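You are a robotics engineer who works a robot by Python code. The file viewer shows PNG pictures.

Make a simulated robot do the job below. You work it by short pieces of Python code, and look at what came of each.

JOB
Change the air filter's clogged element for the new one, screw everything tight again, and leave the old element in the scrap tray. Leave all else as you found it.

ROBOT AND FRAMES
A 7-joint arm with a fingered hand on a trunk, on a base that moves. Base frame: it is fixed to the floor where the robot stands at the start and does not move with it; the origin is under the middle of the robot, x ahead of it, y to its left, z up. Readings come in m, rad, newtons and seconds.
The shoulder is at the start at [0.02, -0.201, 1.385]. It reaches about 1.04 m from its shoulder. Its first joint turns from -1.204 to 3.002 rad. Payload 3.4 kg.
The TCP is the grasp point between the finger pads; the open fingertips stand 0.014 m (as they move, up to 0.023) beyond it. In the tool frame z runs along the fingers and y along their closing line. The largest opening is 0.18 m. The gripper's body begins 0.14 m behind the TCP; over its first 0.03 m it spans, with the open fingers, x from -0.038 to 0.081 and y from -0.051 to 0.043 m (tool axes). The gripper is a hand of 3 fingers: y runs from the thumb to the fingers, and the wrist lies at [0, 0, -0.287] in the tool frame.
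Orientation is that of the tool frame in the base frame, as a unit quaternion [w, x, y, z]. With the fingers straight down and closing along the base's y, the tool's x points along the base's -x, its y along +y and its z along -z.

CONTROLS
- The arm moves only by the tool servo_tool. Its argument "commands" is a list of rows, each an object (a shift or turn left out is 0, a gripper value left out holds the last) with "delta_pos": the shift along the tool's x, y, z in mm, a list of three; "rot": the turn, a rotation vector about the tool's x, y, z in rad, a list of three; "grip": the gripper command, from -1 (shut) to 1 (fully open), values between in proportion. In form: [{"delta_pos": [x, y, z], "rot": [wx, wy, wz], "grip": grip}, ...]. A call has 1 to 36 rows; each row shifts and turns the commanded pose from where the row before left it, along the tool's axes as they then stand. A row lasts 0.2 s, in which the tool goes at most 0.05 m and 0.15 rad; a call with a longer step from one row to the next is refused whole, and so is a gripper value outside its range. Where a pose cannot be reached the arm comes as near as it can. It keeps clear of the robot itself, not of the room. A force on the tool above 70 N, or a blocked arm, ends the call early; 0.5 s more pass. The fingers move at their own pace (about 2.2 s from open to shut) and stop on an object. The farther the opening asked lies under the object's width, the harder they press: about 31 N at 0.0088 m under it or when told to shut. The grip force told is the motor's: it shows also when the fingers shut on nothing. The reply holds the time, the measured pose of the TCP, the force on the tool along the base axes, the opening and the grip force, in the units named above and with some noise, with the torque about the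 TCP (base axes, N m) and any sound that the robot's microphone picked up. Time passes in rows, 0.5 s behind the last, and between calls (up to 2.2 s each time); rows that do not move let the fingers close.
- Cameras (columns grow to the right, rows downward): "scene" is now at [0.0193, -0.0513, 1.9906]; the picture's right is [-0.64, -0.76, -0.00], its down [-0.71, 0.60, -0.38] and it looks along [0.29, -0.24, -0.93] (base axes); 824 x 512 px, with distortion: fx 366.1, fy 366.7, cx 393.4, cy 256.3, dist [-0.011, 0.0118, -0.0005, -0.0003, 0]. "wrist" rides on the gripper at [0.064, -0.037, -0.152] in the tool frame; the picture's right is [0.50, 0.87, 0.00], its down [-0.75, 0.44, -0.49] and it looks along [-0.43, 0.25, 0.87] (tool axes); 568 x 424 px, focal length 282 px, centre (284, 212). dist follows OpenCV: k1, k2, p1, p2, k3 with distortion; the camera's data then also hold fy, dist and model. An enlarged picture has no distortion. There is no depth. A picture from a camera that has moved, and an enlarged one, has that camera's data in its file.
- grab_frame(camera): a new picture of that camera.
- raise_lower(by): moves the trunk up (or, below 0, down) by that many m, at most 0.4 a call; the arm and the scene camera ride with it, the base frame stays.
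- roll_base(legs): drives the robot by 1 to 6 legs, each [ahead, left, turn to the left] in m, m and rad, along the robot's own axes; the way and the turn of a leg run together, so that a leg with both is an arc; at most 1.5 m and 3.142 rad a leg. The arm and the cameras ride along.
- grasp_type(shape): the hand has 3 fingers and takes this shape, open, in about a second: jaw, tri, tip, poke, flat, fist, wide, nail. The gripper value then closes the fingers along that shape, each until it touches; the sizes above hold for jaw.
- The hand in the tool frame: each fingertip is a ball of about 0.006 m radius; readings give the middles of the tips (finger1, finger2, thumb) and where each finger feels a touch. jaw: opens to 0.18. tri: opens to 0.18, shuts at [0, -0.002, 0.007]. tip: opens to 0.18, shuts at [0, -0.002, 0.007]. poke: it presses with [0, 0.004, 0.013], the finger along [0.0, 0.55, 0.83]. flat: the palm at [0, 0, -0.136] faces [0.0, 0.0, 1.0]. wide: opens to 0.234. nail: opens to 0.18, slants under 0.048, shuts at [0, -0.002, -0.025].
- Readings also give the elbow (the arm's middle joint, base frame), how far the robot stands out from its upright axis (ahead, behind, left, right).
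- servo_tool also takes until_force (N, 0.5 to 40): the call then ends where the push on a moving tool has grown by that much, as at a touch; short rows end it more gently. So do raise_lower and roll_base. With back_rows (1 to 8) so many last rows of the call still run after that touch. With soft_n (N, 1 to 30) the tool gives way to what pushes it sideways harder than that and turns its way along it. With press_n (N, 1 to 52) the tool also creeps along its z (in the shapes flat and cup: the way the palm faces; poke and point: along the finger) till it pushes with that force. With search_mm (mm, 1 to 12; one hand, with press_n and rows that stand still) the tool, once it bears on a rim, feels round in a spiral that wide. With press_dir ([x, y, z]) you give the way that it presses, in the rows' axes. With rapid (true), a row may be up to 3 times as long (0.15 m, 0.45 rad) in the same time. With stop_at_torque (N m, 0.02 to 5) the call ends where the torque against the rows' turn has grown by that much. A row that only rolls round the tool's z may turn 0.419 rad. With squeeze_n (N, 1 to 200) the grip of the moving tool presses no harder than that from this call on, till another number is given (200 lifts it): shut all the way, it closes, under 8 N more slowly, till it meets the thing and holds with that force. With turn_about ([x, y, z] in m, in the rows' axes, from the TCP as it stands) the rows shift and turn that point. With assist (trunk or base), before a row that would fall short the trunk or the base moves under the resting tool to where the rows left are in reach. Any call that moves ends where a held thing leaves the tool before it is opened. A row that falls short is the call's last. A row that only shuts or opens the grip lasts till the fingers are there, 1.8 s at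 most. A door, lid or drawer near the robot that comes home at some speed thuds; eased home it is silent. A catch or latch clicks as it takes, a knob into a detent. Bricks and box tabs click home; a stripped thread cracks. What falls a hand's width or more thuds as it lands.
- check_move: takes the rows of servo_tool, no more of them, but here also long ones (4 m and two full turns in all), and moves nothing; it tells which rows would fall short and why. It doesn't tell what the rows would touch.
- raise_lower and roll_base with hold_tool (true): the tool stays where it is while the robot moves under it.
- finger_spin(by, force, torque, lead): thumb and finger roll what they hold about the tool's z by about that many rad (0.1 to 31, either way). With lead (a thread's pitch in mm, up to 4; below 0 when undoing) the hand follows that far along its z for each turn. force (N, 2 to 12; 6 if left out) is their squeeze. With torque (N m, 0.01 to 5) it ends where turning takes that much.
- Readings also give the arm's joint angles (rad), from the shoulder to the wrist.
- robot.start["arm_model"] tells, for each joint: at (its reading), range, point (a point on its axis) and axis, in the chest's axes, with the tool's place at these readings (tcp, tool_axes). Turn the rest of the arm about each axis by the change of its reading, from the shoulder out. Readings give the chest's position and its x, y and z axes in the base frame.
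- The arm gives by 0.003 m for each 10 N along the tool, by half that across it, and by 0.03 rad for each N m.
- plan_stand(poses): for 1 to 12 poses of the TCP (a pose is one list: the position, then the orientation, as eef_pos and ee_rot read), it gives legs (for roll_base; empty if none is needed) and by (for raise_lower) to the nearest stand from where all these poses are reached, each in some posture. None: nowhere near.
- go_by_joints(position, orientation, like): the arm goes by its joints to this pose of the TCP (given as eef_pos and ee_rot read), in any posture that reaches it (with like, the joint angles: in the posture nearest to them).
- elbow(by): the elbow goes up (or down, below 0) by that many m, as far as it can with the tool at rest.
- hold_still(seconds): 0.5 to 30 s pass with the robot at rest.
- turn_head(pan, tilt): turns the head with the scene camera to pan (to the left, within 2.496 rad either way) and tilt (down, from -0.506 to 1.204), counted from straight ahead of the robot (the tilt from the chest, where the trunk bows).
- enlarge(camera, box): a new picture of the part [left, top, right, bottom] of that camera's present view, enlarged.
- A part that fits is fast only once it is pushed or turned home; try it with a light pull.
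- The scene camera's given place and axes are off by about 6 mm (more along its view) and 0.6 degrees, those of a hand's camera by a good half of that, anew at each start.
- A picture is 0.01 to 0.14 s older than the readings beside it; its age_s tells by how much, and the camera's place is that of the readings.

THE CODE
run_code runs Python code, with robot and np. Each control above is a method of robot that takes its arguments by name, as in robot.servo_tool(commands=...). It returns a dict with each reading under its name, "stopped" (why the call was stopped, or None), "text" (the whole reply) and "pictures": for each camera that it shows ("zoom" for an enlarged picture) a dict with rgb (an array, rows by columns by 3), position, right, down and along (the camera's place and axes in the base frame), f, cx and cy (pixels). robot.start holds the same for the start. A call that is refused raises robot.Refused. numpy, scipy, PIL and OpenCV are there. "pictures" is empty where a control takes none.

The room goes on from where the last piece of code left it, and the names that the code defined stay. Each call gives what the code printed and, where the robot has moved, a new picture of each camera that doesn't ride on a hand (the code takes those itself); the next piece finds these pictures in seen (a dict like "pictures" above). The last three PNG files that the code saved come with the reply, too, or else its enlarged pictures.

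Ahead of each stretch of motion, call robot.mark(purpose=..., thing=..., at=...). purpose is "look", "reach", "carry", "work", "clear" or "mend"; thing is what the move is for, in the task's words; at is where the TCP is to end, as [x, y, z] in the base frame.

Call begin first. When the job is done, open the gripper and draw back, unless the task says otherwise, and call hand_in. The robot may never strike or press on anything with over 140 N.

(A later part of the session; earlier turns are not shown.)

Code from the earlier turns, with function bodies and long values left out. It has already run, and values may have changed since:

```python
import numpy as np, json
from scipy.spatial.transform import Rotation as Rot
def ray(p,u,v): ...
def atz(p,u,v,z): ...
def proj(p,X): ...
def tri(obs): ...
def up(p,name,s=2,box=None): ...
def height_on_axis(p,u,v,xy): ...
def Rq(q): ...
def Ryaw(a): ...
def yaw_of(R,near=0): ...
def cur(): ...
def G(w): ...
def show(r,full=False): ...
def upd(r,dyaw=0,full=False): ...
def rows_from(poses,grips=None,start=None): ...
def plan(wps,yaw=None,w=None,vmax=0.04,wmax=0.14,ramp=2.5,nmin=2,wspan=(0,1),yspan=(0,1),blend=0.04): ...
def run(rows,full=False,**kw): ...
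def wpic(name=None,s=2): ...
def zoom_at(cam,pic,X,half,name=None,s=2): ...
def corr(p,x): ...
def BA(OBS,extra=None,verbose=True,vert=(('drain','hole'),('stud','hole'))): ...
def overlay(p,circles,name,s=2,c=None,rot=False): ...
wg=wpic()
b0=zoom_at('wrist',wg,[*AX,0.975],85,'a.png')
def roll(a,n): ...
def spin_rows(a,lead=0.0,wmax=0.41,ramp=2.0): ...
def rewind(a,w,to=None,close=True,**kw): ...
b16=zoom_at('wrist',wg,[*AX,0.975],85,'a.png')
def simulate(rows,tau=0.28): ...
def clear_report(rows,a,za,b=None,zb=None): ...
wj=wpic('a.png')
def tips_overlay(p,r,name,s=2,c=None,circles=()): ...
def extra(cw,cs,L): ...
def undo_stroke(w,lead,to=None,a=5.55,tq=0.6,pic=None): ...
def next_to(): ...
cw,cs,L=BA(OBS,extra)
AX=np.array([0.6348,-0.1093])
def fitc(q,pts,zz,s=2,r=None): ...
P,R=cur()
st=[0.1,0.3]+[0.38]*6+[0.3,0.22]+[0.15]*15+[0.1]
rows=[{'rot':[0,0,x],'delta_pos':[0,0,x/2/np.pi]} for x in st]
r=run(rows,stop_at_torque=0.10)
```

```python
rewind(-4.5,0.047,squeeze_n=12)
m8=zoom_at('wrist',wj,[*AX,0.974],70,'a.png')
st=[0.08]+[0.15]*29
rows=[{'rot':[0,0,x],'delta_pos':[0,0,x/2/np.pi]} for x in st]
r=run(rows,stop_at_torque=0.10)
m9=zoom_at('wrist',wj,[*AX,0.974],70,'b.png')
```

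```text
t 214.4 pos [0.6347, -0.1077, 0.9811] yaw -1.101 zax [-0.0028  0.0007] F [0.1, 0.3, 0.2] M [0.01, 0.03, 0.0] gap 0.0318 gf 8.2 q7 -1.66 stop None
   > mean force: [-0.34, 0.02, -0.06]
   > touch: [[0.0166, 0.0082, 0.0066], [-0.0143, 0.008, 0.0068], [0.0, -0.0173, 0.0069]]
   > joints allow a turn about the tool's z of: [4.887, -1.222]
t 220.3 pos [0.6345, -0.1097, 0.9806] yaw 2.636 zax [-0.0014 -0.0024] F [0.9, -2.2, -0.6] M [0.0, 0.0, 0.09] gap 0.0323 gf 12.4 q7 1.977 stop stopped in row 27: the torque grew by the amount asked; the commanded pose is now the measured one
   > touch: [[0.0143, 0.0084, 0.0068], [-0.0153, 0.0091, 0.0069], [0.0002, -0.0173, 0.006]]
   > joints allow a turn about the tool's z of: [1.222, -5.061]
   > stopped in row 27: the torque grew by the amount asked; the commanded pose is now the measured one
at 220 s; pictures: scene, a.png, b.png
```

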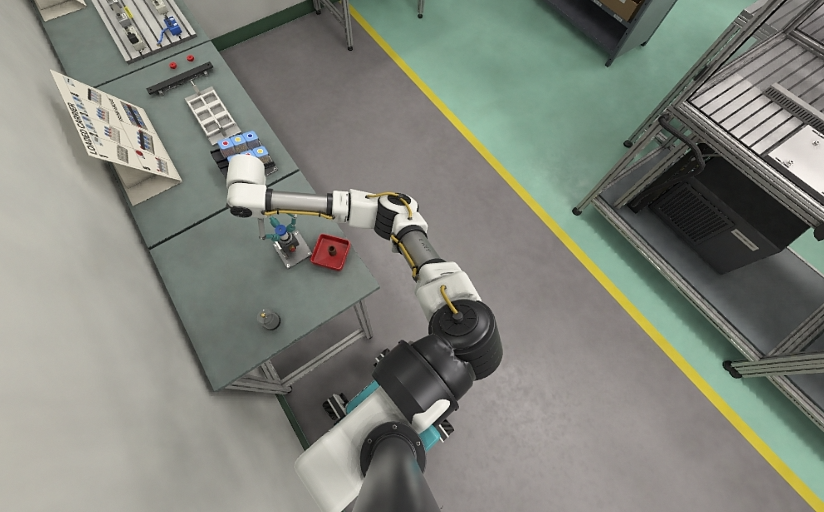

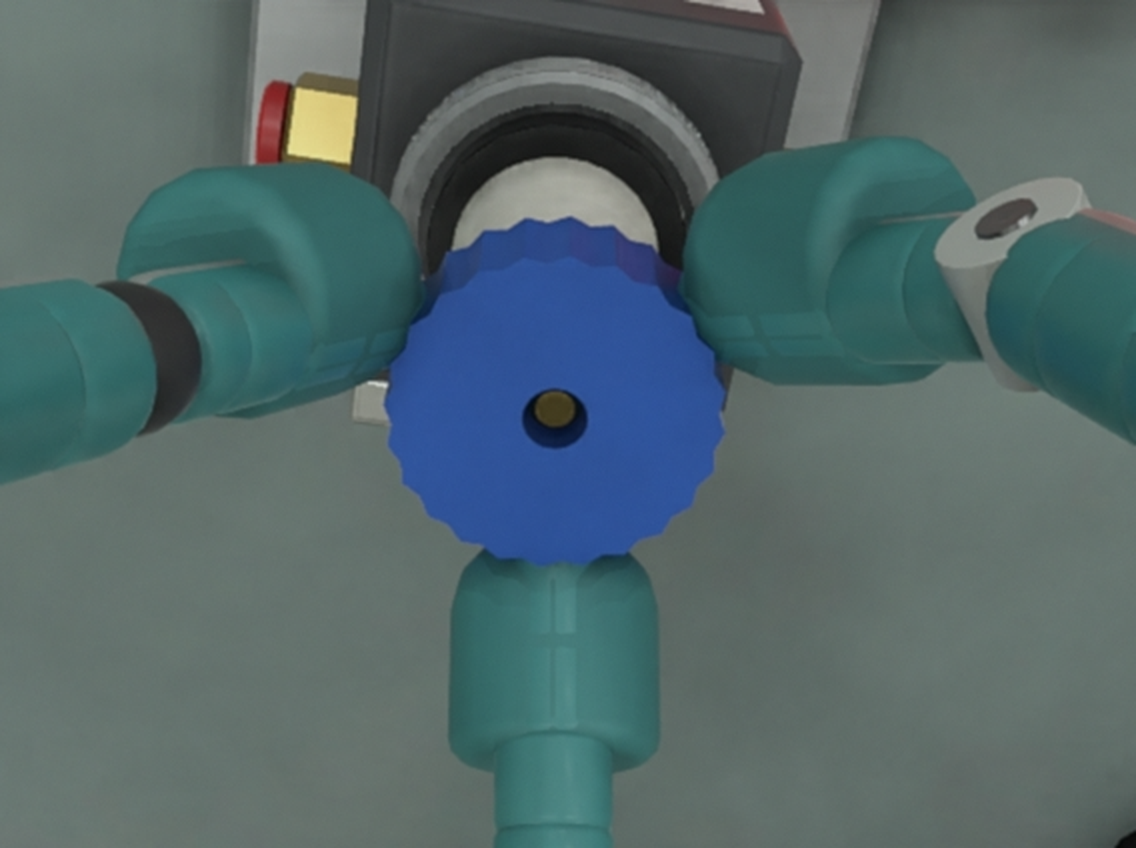

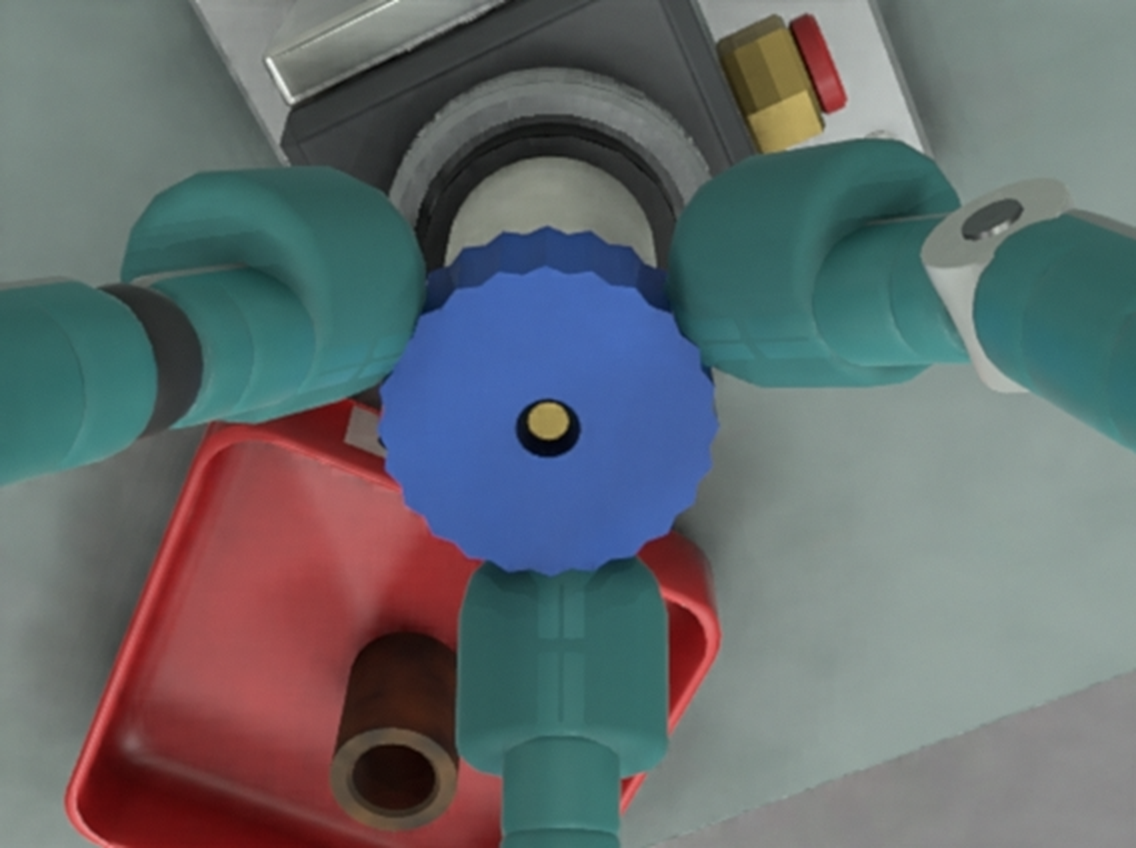

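```python
r=run(roll(0.15,6),stop_at_torque=0.11,squeeze_n=20)
m10=zoom_at('wrist',wj,[*AX,0.974],70,'b.png')
```

```text
t 222.8 pos [0.6346, -0.1095, 0.9804] yaw 2.745 zax [-0.0012 -0.0043] F [1.6, -0.7, 0.7] M [-0.02, 0.0, 0.17] gap 0.0323 gf 20.2 q7 2.079 stop stopped in row 6: the torque grew by the amount asked; the commanded pose is now the measured one
   > touch: [[0.0146, 0.0087, 0.0071], [-0.0146, 0.009, 0.0064], [-0.0004, -0.0169, 0.0058]]
   > joints allow a turn about the tool's z of: [1.047, -5.061]
   > stopped in row 6: the torque grew by the amount asked; the commanded pose is now the measured one
at 223 s; pictures: scene, b.png
```

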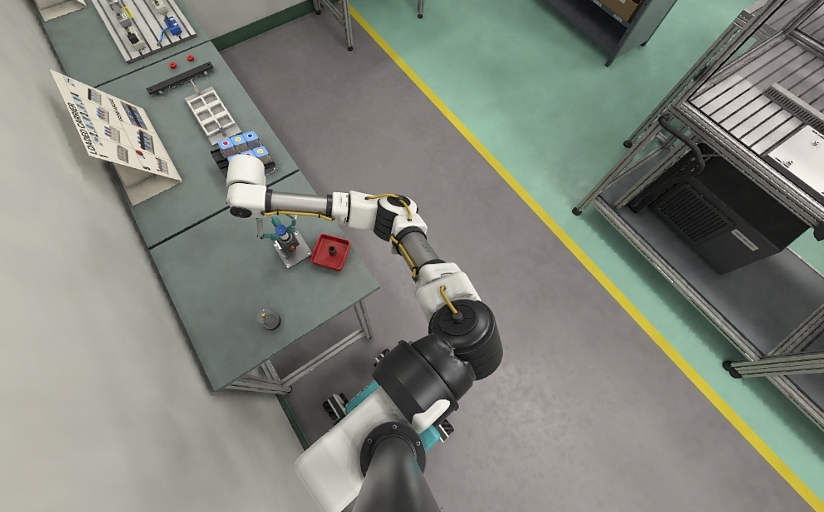

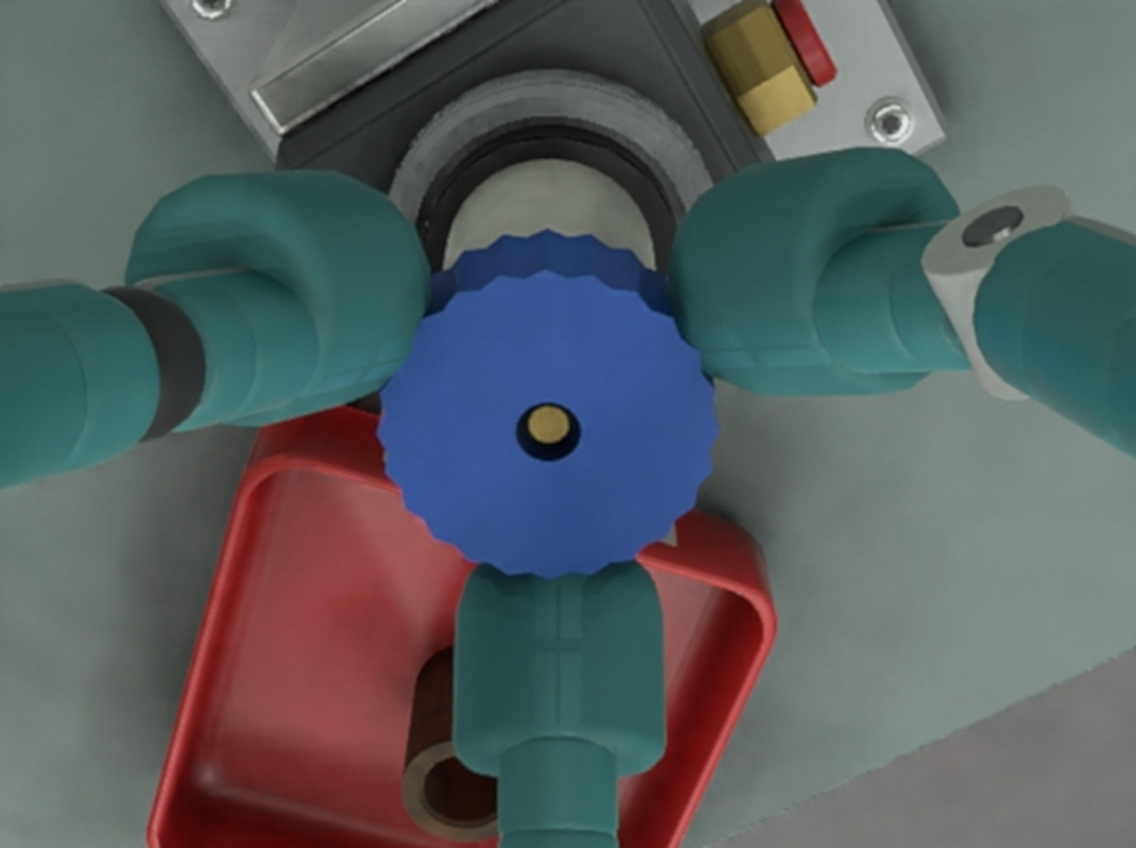

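```python
robot.mark(purpose='clear',thing="baffle nut",at=[*map(float,AX),1.03])
run([{'grip':G(0.05)}],squeeze_n=200)
m11=zoom_at('wrist',wj,[*AX,0.974],70,'b.png')
BP=atz(corr(b16,cw),546/2,597/2,0.9165); print('bowl',BP, fitc(corr(b16,cw),[(382,215),(547,374),(714,215),(430,325),(667,325)],0.8205))
BP=np.array([0.4688,0.0835]) if np.linalg.norm(BP[:2]-[0.47,0.084])>0.006 else BP[:2]
robot.mark(purpose='reach',thing="air filter's bowl",at=[*map(float,BP),0.8545])
P,R=cur()
rows=plan([[P[0],P[1],1.045],[*BP,1.01],[*BP,0.8545]],yaw=0.19,w=0.076,wspan=(0.12,1),vmax=0.03,blend=0.045,ramp=4,yspan=(0.0,0.97))
X=clear_report(rows,P,[0.995,1.0],BP,[0.93,0.915,0.9]); print(len(rows),robot.check_move(commands=rows)['text'])
```

```text
t 224.2 pos [0.6343, -0.1094, 0.9809] yaw 2.749 zax [ 0.0004 -0.002 ] F [-0.3, -0.1, 0.2] M [-0.01, 0.0, 0.02] gap 0.0508 gf 0.0 q7 2.082 stop None
   > mean force: [0.53, -0.45, 0.11]
   > joints allow a turn about the tool's z of: [1.047, -5.061]
bowl [0.4695 0.087  0.9165] (array([0.4741, 0.0889, 0.0246]), np.float64(0.00021139671726152012))
leaving: at z 0.995 off by 0.2 mm
leaving: at z 1.000 off by 0.8 mm
arriving: at z 0.930 off by 1.9 mm
arriving: at z 0.915 off by 1.2 mm
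arriving: at z 0.900 off by 0.7 mm
23 every row is in reach
fingertips at the last pose, as now bent (base frame): [[0.446, 0.108, 0.847], [0.499, 0.098, 0.847], [0.464, 0.056, 0.847]]
at 224 s; pictures: scene, b.png
```

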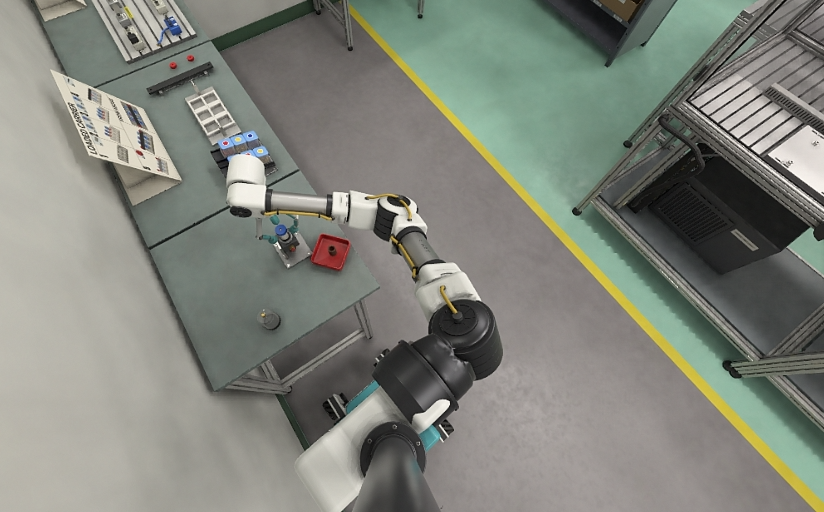

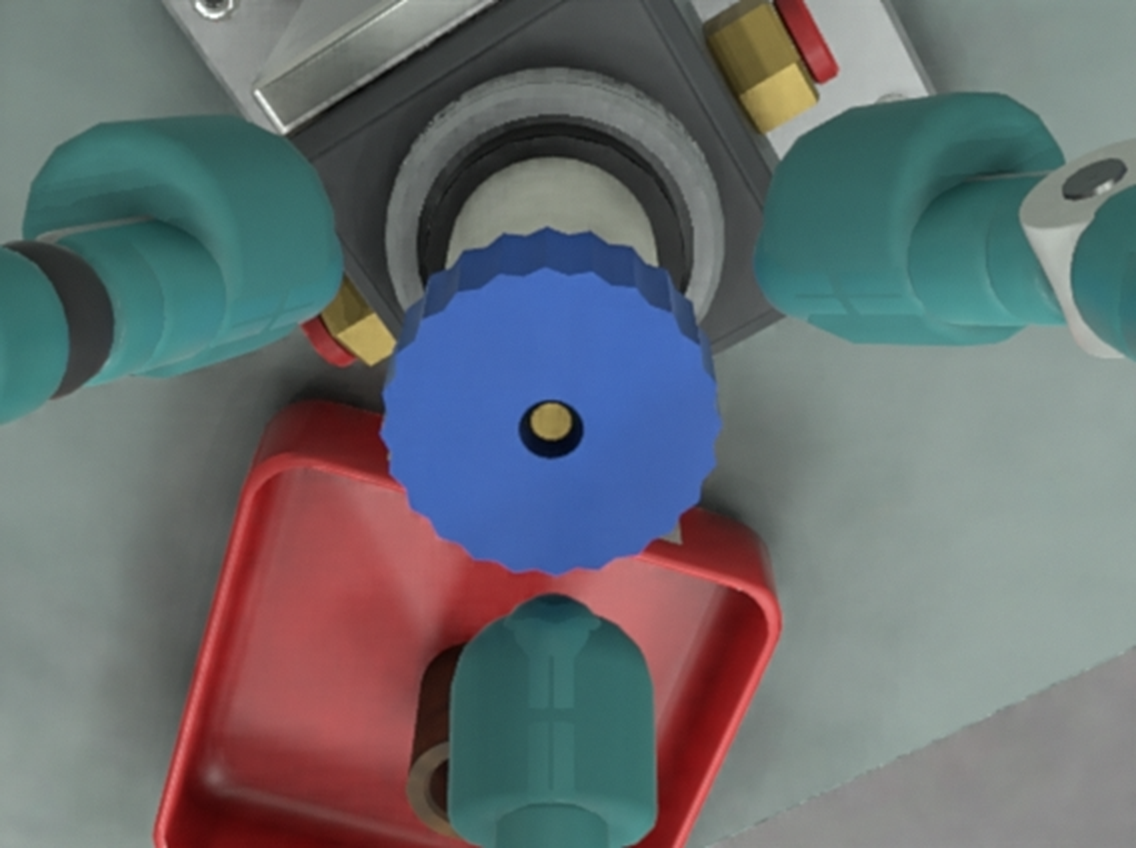

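```python
run(rows)
k0=zoom_at('wrist',wg,[*AX,0.975],85,'a.png')
sz=zoom_at('scene',seen['scene'],[*AX,0.94],18,'c.png',1.8)
print(k0['cx'],k0['cy'],b16['cx'],b16['cy'])
```

```text
t 229.3 pos [0.4673, 0.0868, 0.8546] yaw 0.188 zax [-0.0042 -0.0016] F [-0.4, -0.9, 0.2] M [0.0, 0.02, -0.01] gap 0.0753 gf 0.0 q7 0.131 stop None
   > joints allow a turn about the tool's z of: [3.84, -3.316]
277.8 204.5 277.8 204.5
at 229 s; pictures: scene, a.png, c.png
```

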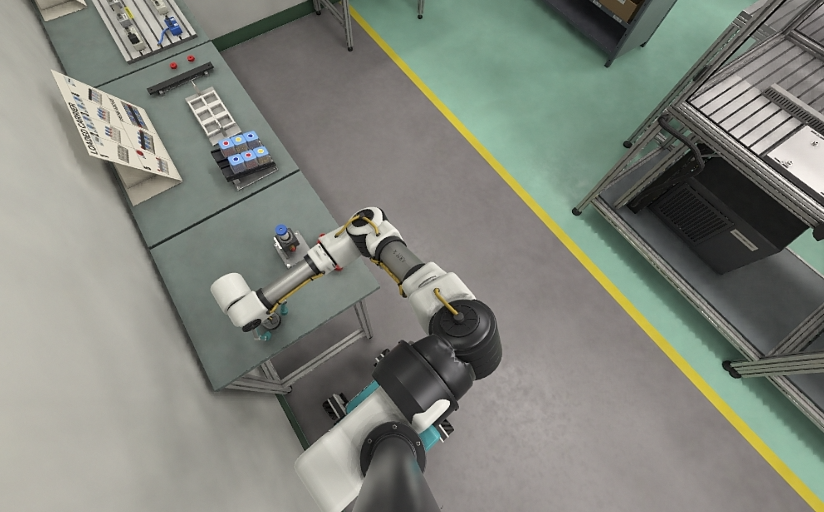

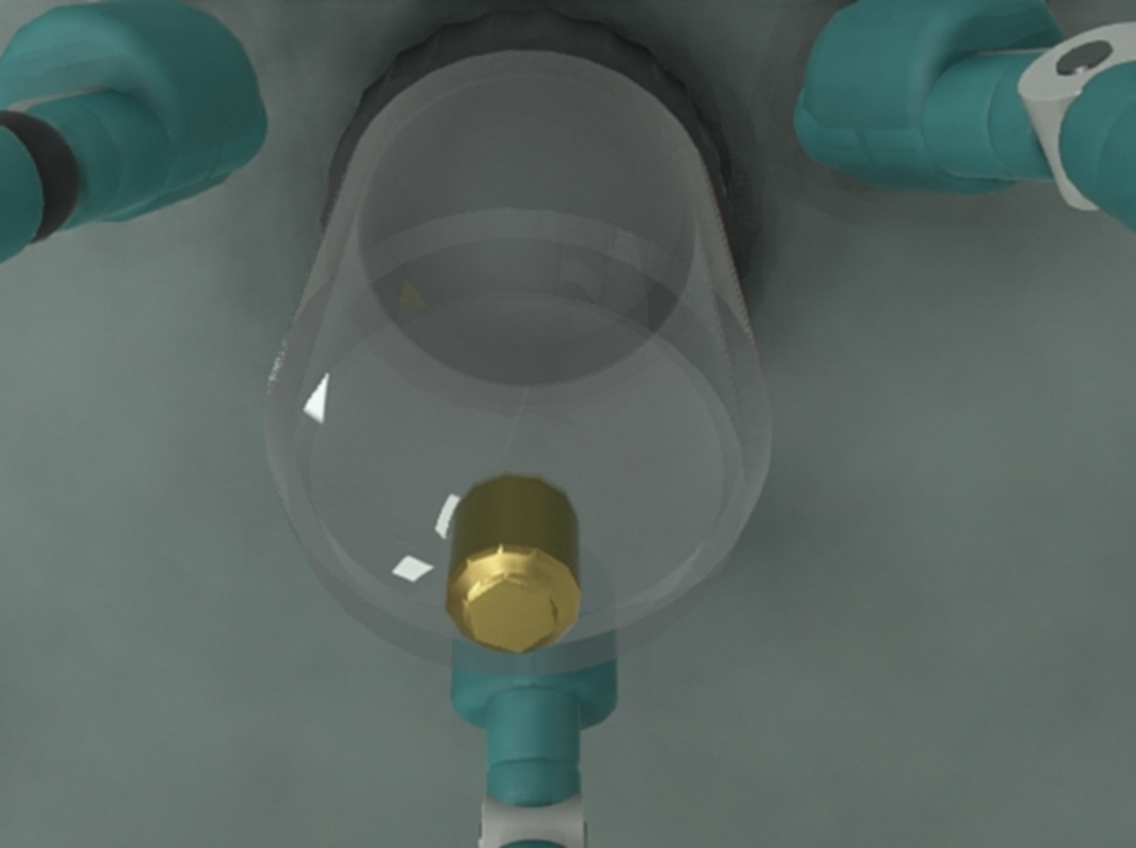

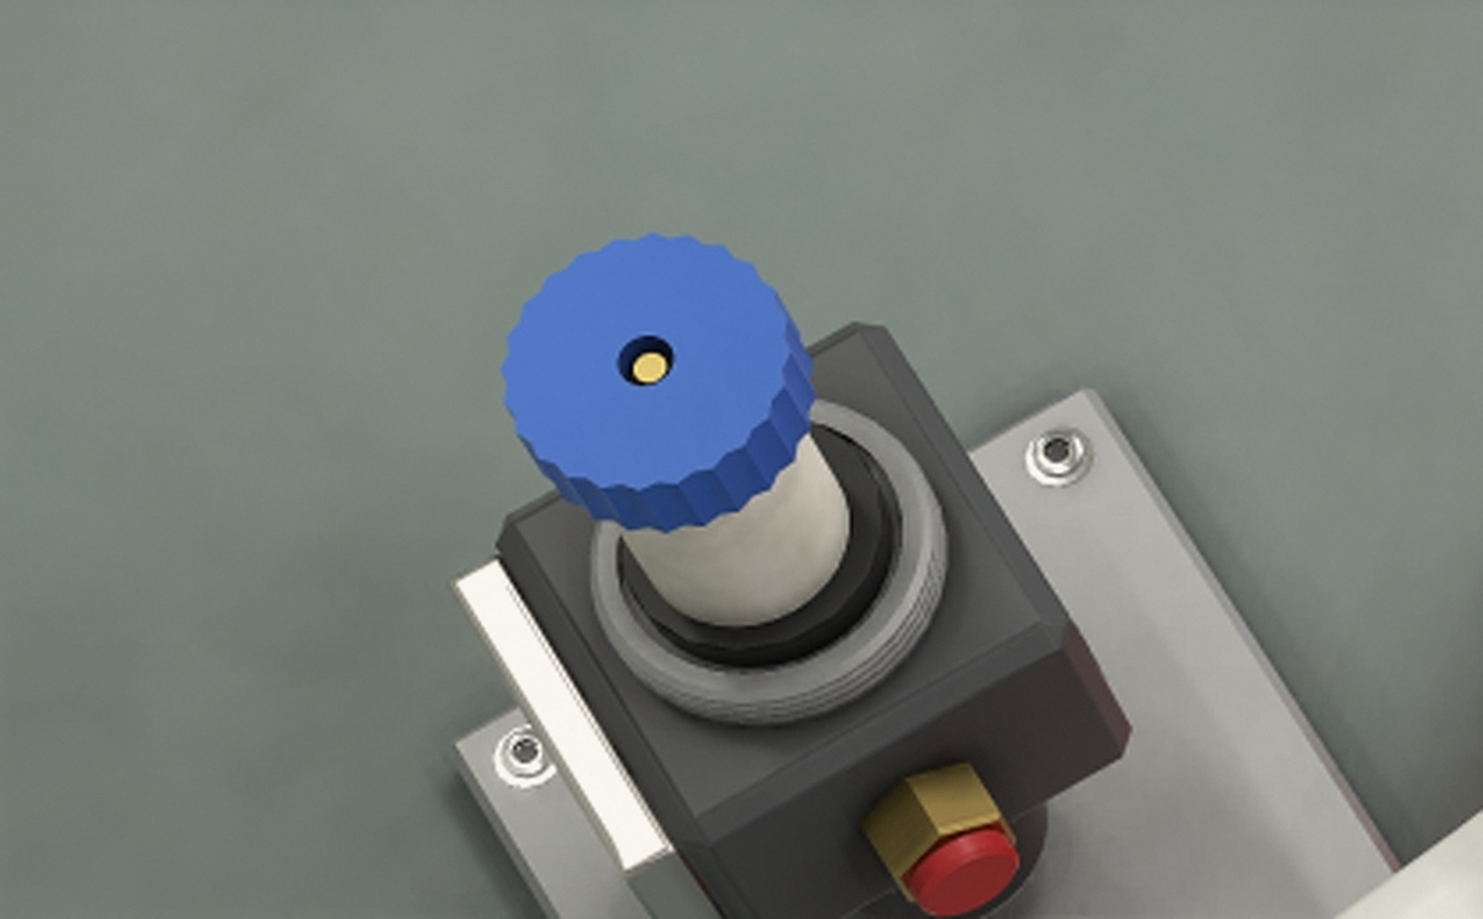

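```python
q=corr(k0,cw); P,R=cur()
a=atz(q,512/2,616/2,0.9165); b=atz(q,527/2,618/2,0.9165); d=a-b; print(a,d)
run(rows_from([(P+d,R)])+[{'grip':-1},{},{}])
k1=zoom_at('wrist',wg,[*AX,0.975],85,'a.png')
```

```text
[0.4719 0.0866 0.9165] [ 0.0002 -0.0013  0.    ]
t 231.3 pos [0.4696, 0.086, 0.8538] yaw 0.188 zax [-0.0022 -0.0018] F [-0.5, 1.0, 0.3] M [0.04, 0.03, -0.01] gap 0.0473 gf 30.8 q7 0.129 stop None
   > mean force: [-0.1, -0.27, 0.14]
   > touch: [[0.0228, 0.0151, 0.0074], [-0.0229, 0.0144, 0.0065], [-0.0002, -0.0232, 0.0056]]
   > joints allow a turn about the tool's z of: [3.84, -3.316]
at 231 s; pictures: scene, a.png
```

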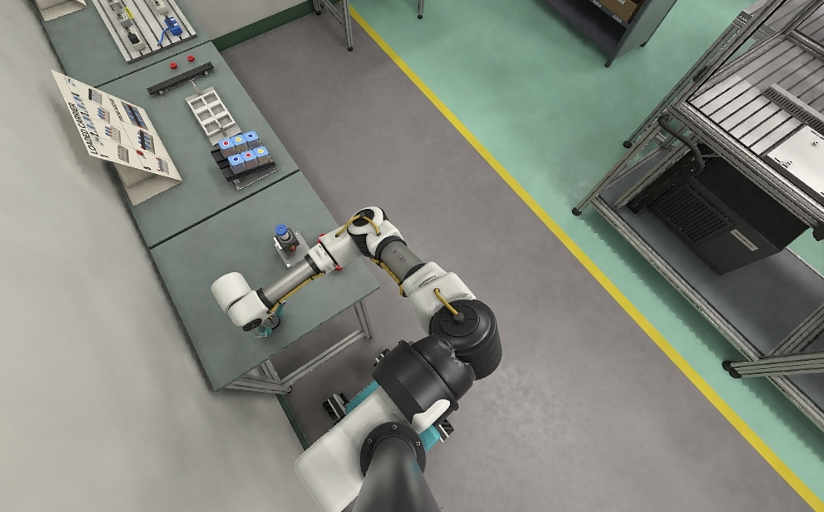

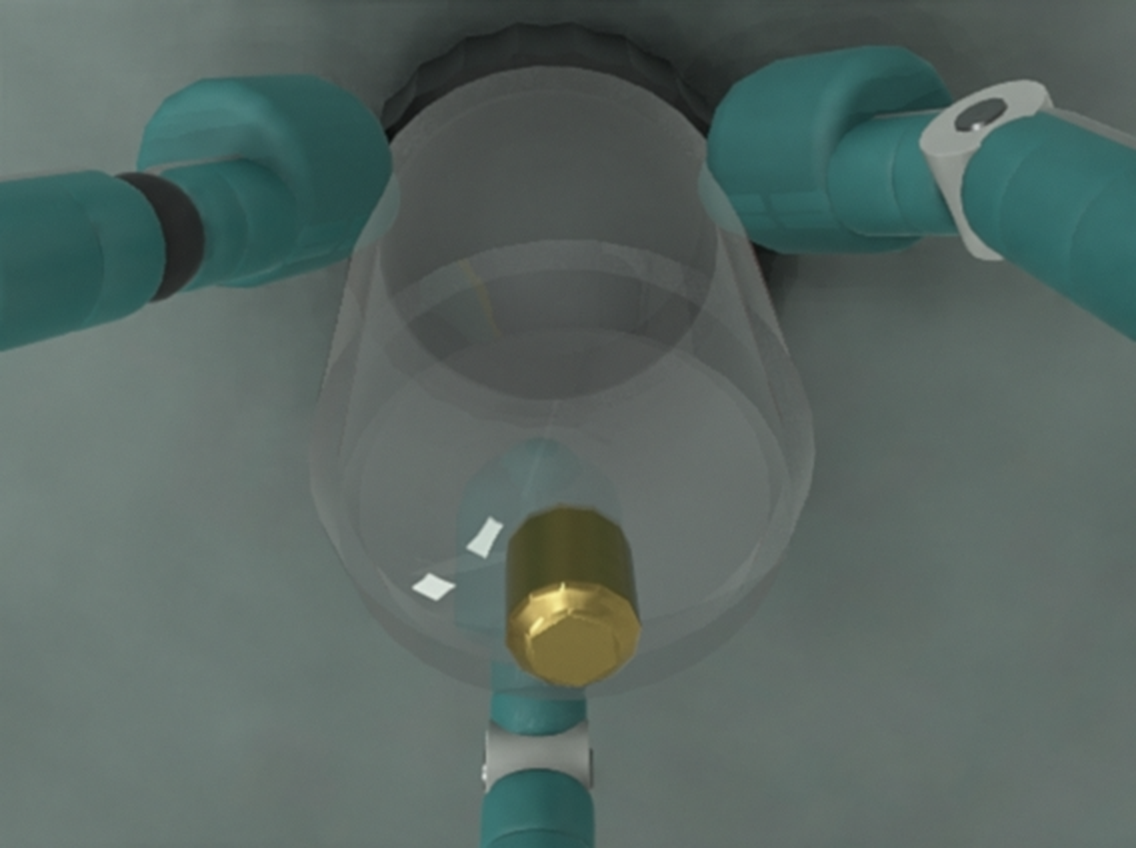

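```python
robot.mark(purpose='carry',thing="air filter's bowl",at=[*map(float,AX),0.961])
P,R=cur(); T=np.array([0.6346,-0.1092])
rows=plan([[P[0],P[1],1.04],[*T,1.075],[*T,1.03]],yaw=-2.15,vmax=0.03,blend=0.06,ramp=3.5,yspan=(0.03,0.98))
X=clear_report(rows,P,[0.87],T,[1.04,1.033]); print(len(rows),robot.check_move(commands=rows)['text'])
d=np.linalg.norm(X[:,:2]-AX,axis=1); print([(float(round(a,3)),float(round(b,3))) for a,b in zip(d[::20],X[::20,2])])
run(rows,squeeze_n=18)
k2=zoom_at('wrist',wg,[*AX,0.975],85,'a.png')
k2b=robot.enlarge(camera='wrist',box=[205,100,355,212])['pictures']['zoom']; up(k2b,'b.png')
sz=zoom_at('scene',seen['scene'],[*AX,0.99],24,'c.png',1.8)
```

```text
leaving: at z 0.870 off by 0.0 mm
arriving: at z 1.040 off by 6.0 mm
arriving: at z 1.033 off by 1.8 mm
22 every row is in reach
fingertips at the last pose, as now bent (base frame): [[0.633, -0.139, 1.024], [0.607, -0.097, 1.024], [0.656, -0.095, 1.026]]
[(0.256, 0.854), (0.256, 0.855), (0.256, 0.859), (0.256, 0.869), (0.256, 0.884), (0.256, 0.904), (0.256, 0.927), (0.256, 0.95), (0.255, 0.973), (0.25, 0.996), (0.24, 1.016), (0.224, 1.031), (0.204, 1.041), (0.182, 1.047), (0.159, 1.052), (0.135, 1.056), (0.111, 1.059), (0.088, 1.063), (0.064, 1.065), (0.04, 1.064), (0.022, 1.057), (0.011, 1.047), (0.005, 1.039), (0.003, 1.034), (0.001, 1.032)]
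t 236.2 pos [0.6341, -0.1095, 1.0308] yaw -2.149 zax [ 0.008  -0.0021] F [0.2, 0.4, 0.0] M [0.0, -0.01, -0.01] gap 0.0477 gf 18.1 q7 -2.665 stop None
   > touch: [[0.0234, 0.0138, 0.0073], [-0.0228, 0.0133, 0.0072], [0.0003, -0.024, 0.0057]]
   > joints allow a turn about the tool's z of: [5.76, -0.175]
at 236 s; pictures: scene, a.png, b.png, c.png
```

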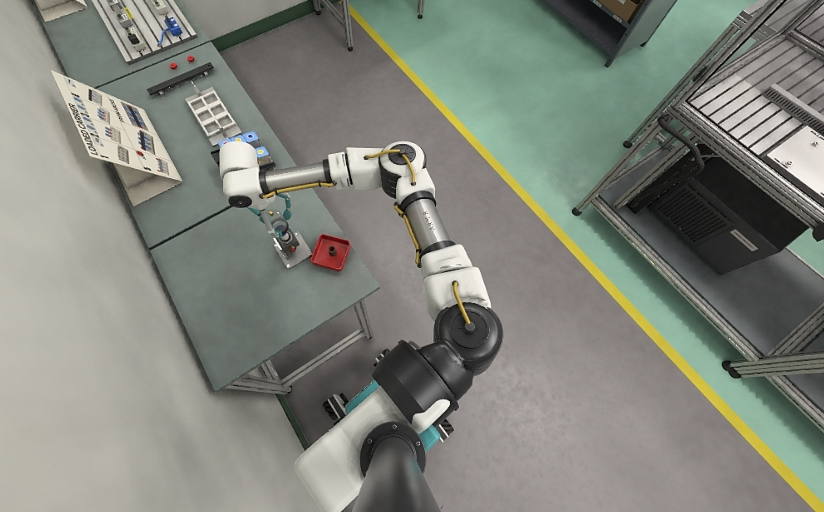

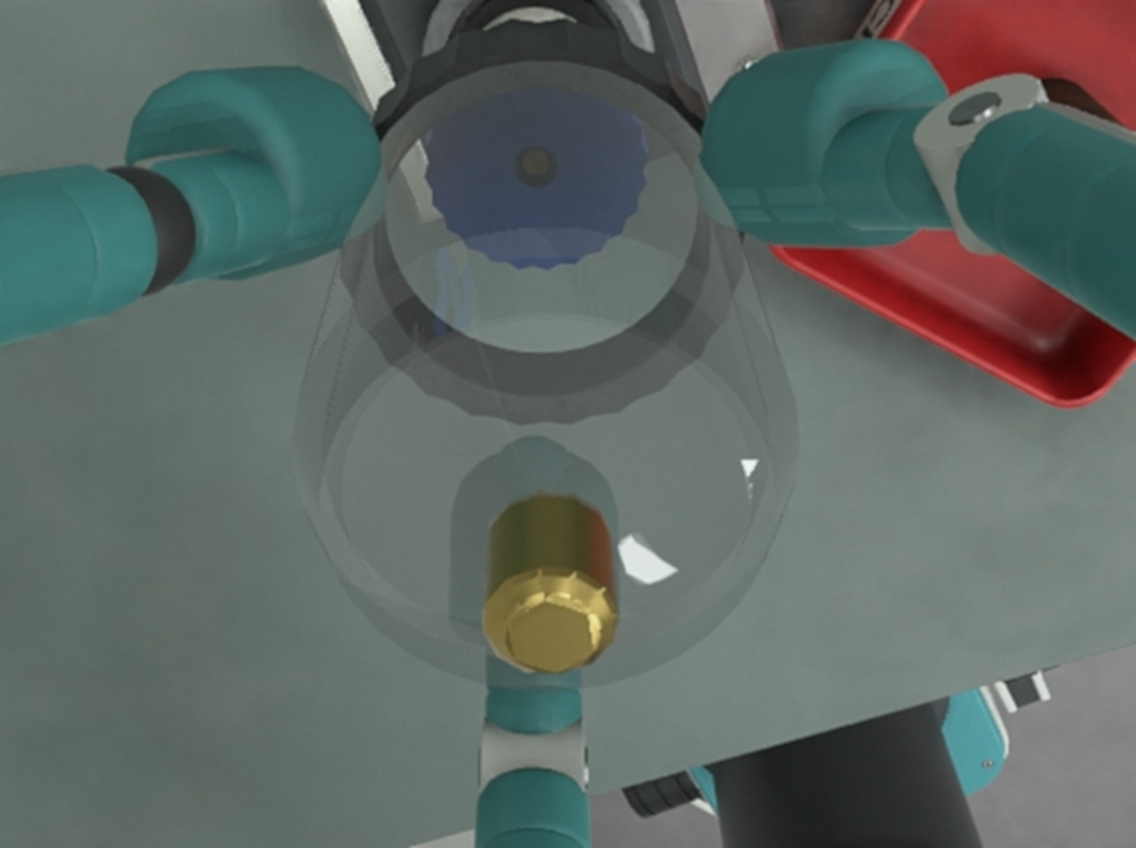

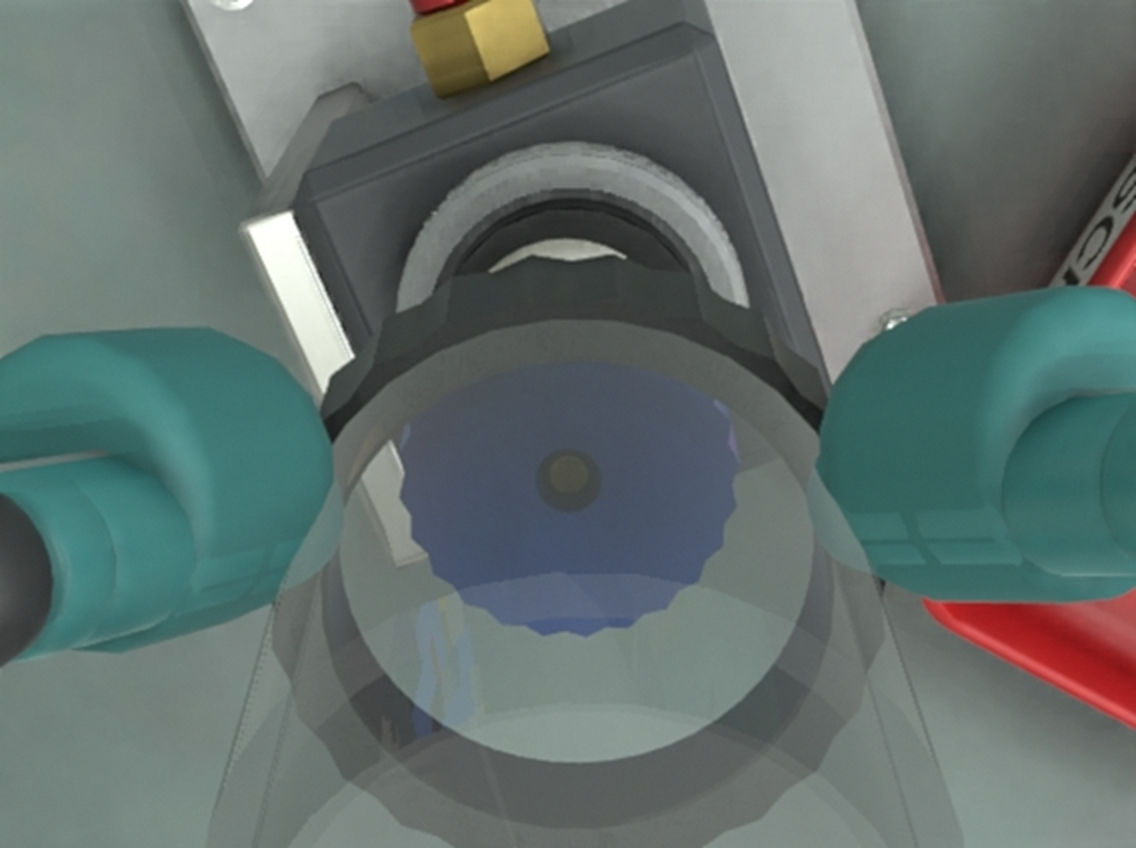

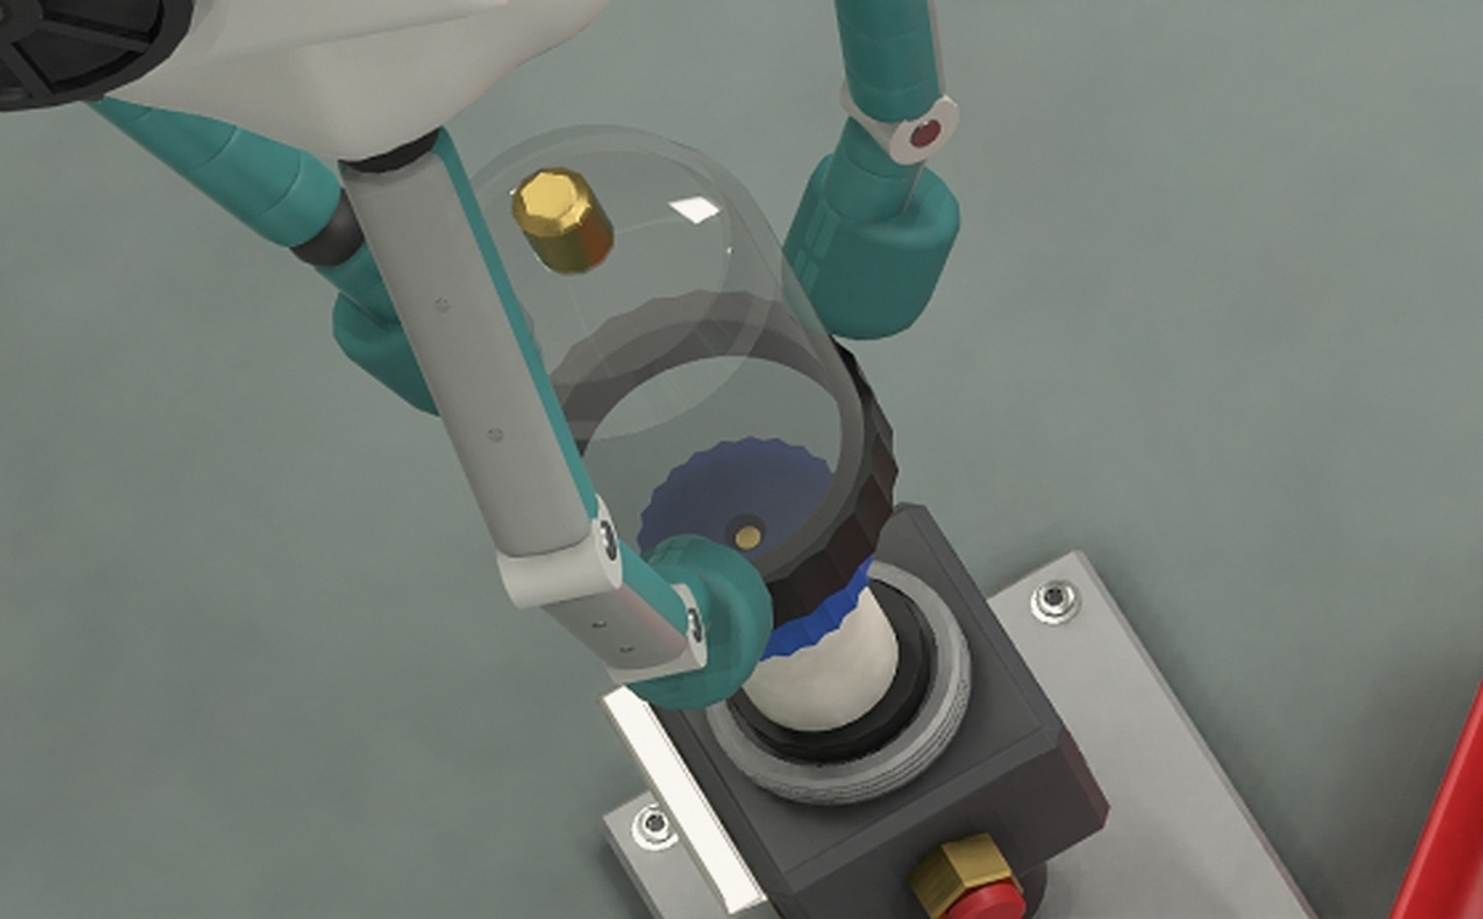

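```python
zb=k2['position'][2]-(k0['position'][2]-0.8205)+0.0005; print('mouth z',zb)
qb=corr(k2b,cw); q=corr(k2,cw)
print('mouth',fitc(qb,[(342,530),(577,762),(812,535),(400,680),(755,680),(470,737),(680,738)],zb))
print('hole',atz(qb,568/2,480/2,0.9817), atz(corr(sz,cs),745/1.8,531/1.8,0.9817))
print('drain',atz(q,550/2,637/2,zb+0.096), tri([(q,550/2,637/2),(corr(sz,cs),548/1.8,197/1.8)]))
print('mouth scene',fitc(corr(sz,cs),[(740,356),(640,390),(590,445),(820,382),(690,363)],zb,s=1.8))
print('neck',fitc(qb,[(572,141),(398,305),(747,300),(450,195),(695,195)],0.928))
```

```text
mouth z 0.9958
mouth (array([ 0.6328, -0.1101,  0.0225]), np.float64(0.0002806446619895188))
hole [ 0.6352 -0.1102  0.9817] [ 0.6347 -0.109   0.9817]
drain [ 0.6311 -0.1106  1.0918] (array([ 0.6321, -0.1105,  1.093 ]), [0.00046456975781060123, 0.0004645697578105753])
mouth scene (array([ 0.6358, -0.11  ,  0.0228]), np.float64(0.0002770878718368619))
neck (array([ 0.6359, -0.1107,  0.0215]), np.float64(0.00024376363564738296))
at 236 s; pictures: none, as the robot has not moved
```

```python
P,R=cur(); Rt=Rot.from_rotvec([0,0.011,0])*R; print(Rt.apply([0,0,1]))
dxy=np.array([0.0013,0.0005,0])
poses=[(P+dxy*min(1,i/2)+[0,0,-0.005*i],Rt) for i in range(1,13)]+[(P+dxy+[0,0,-0.06-0.003*i],Rt) for i in range(1,7)]
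r=run(rows_from(poses),until_force=4)
k3=zoom_at('wrist',wg,[*AX,0.975],85,'a.png')
sz=zoom_at('scene',seen['scene'],[*AX,0.95],24,'c.png',1.8)
```

```text
[-0.003  -0.0021 -1.    ]
t 240.4 pos [0.6355, -0.1077, 0.9595] yaw -2.149 zax [-0.0072 -0.0007] F [-0.4, -1.2, 0.7] M [0.0, 0.05, -0.02] gap 0.0479 gf 17.9 q7 -2.698 stop stopped in row 18: the force on the tool changed by as much as was asked; the commanded pose now lies on the row's line, as far along as the tool got
   > touch: [[0.0224, 0.013, 0.0072], [-0.0232, 0.0133, 0.0068], [-0.0004, -0.0251, 0.0061]]
   > joints allow a turn about the tool's z of: [6.109, -0.175]
   > stopped in row 18: the force on the tool changed by as much as was asked; the commanded pose now lies on the row's line, as far along as the tool got
at 240 s; pictures: scene, a.png, c.png
```

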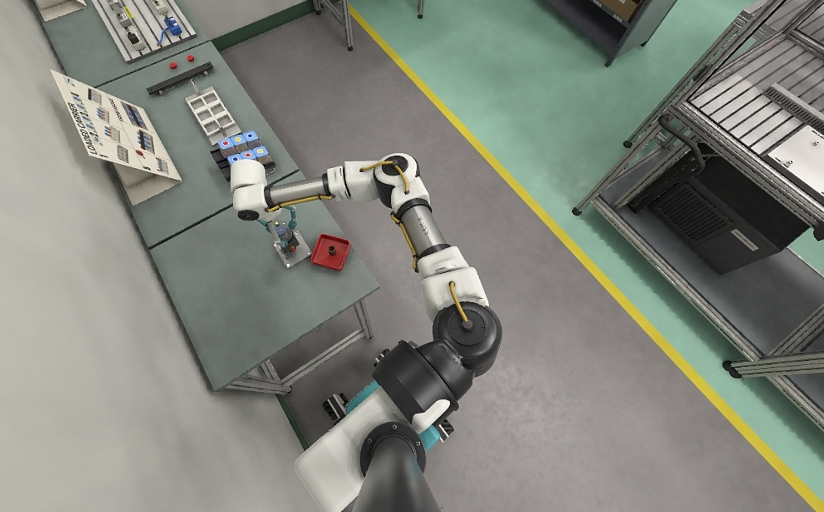

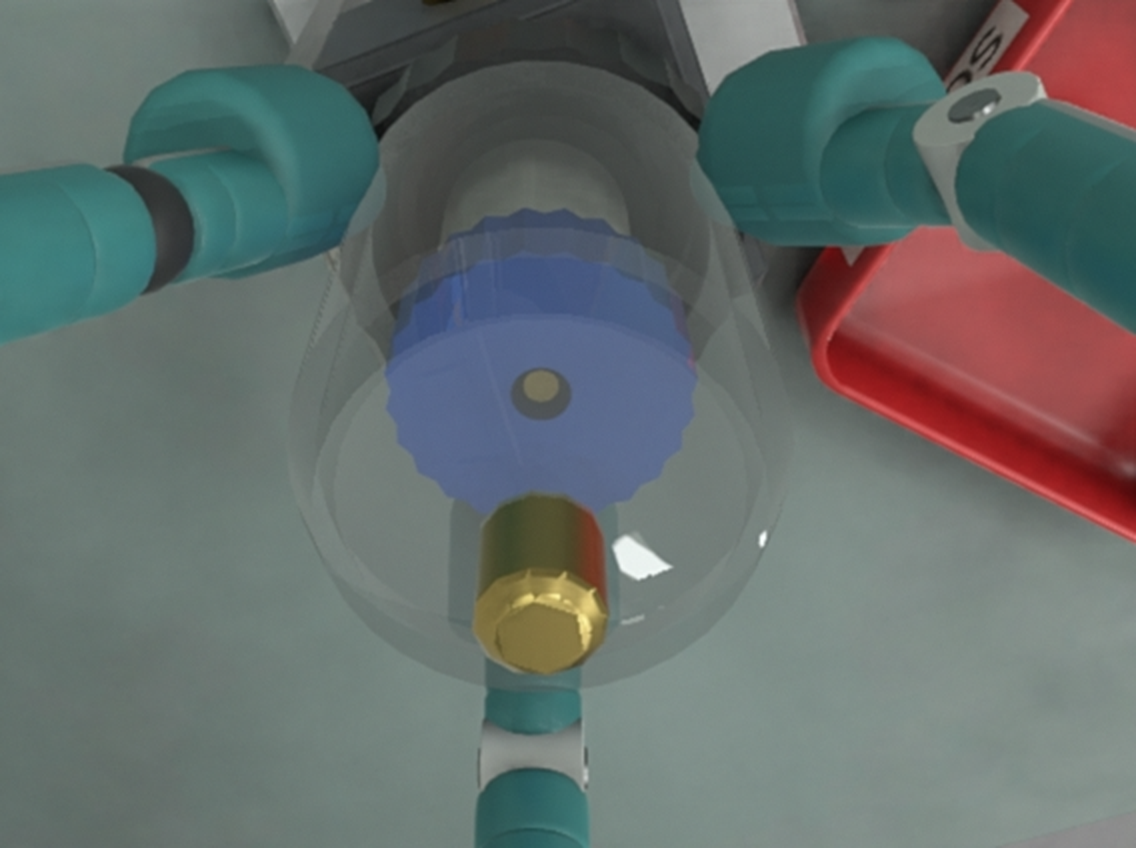

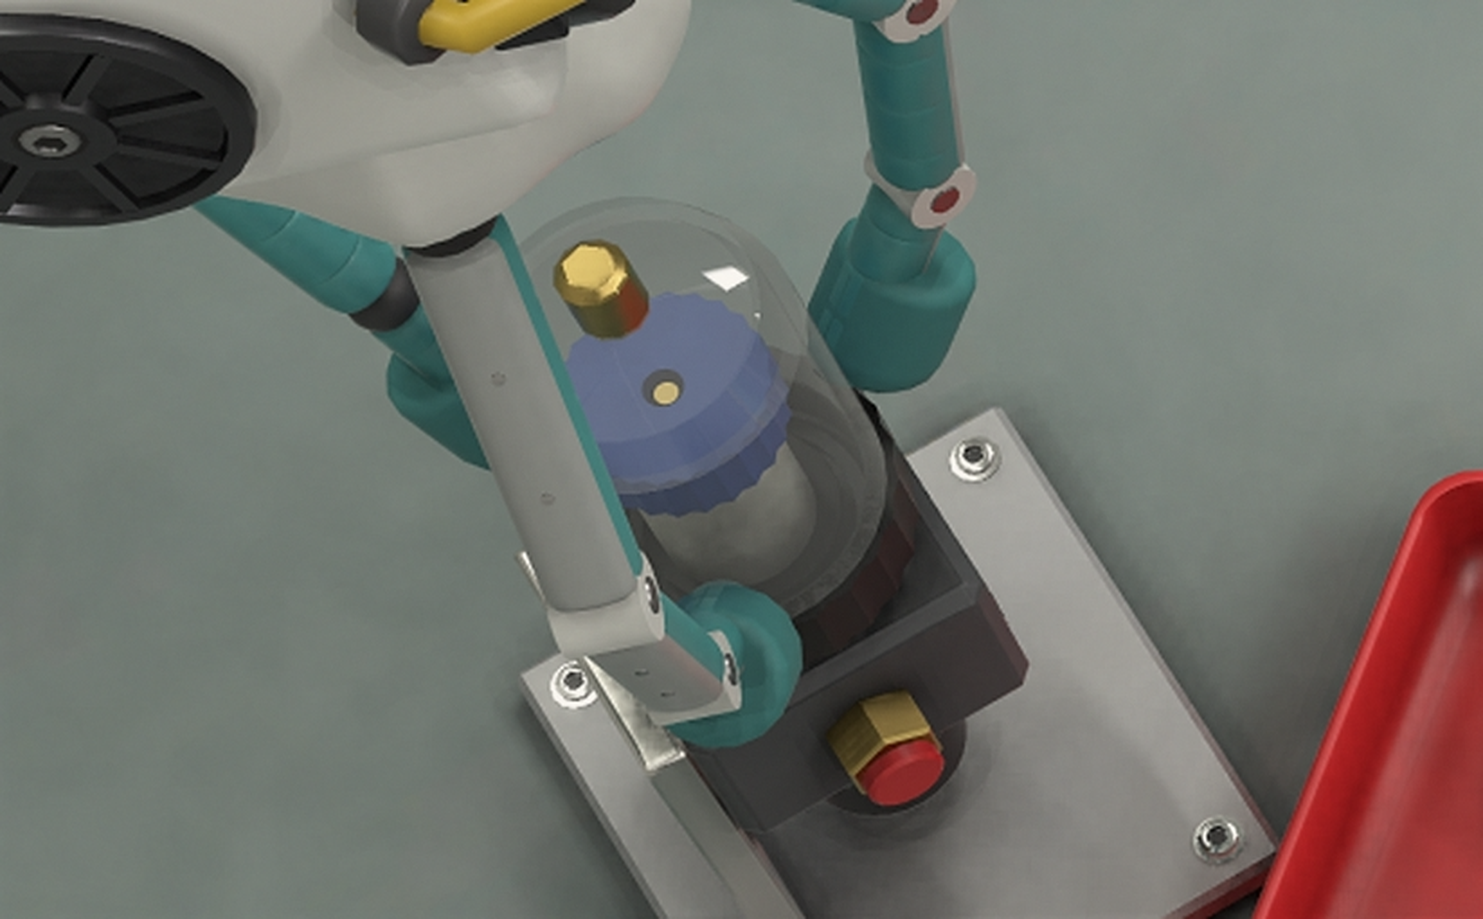

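```python
def rise(p,h,d):
    q=corr(p,cw); X=atz(q,h[0]/2,h[1]/2,0.9817); D=height_on_axis(q,d[0]/2,d[1]/2,X); return D[2],(D-X)[:2]
print('tight before',rise(b0,(526,422),(521,648)),'now',rise(k3,(541,394),(541,637)))
robot.mark(purpose='work',thing="air filter's bowl",at=[*map(float,AX),0.954])
r=run(spin_rows(5.55),press_n=4,stop_at_torque=0.25)
k4=zoom_at('wrist',wg,[*AX,0.975],85,'a.png')
```

```text
tight before (np.float64(1.0178416428037749), array([ 0.    , -0.0001])) now (np.float64(1.0235909861949772), array([-0., -0.]))
t 244.6 pos [0.6347, -0.1091, 0.9573] yaw 3.406 zax [-0.0065 -0.0032] F [-1.2, -2.3, 2.7] M [0.04, -0.02, 0.03] gap 0.0475 gf 18.0 q7 2.637 stop None
   > touch: [[0.0236, 0.0127, 0.0071], [-0.0232, 0.0119, 0.0068], [-0.0004, -0.0245, 0.0071]]
   > joints allow a turn about the tool's z of: [1.047, -5.76]
at 245 s; pictures: scene, a.png
```

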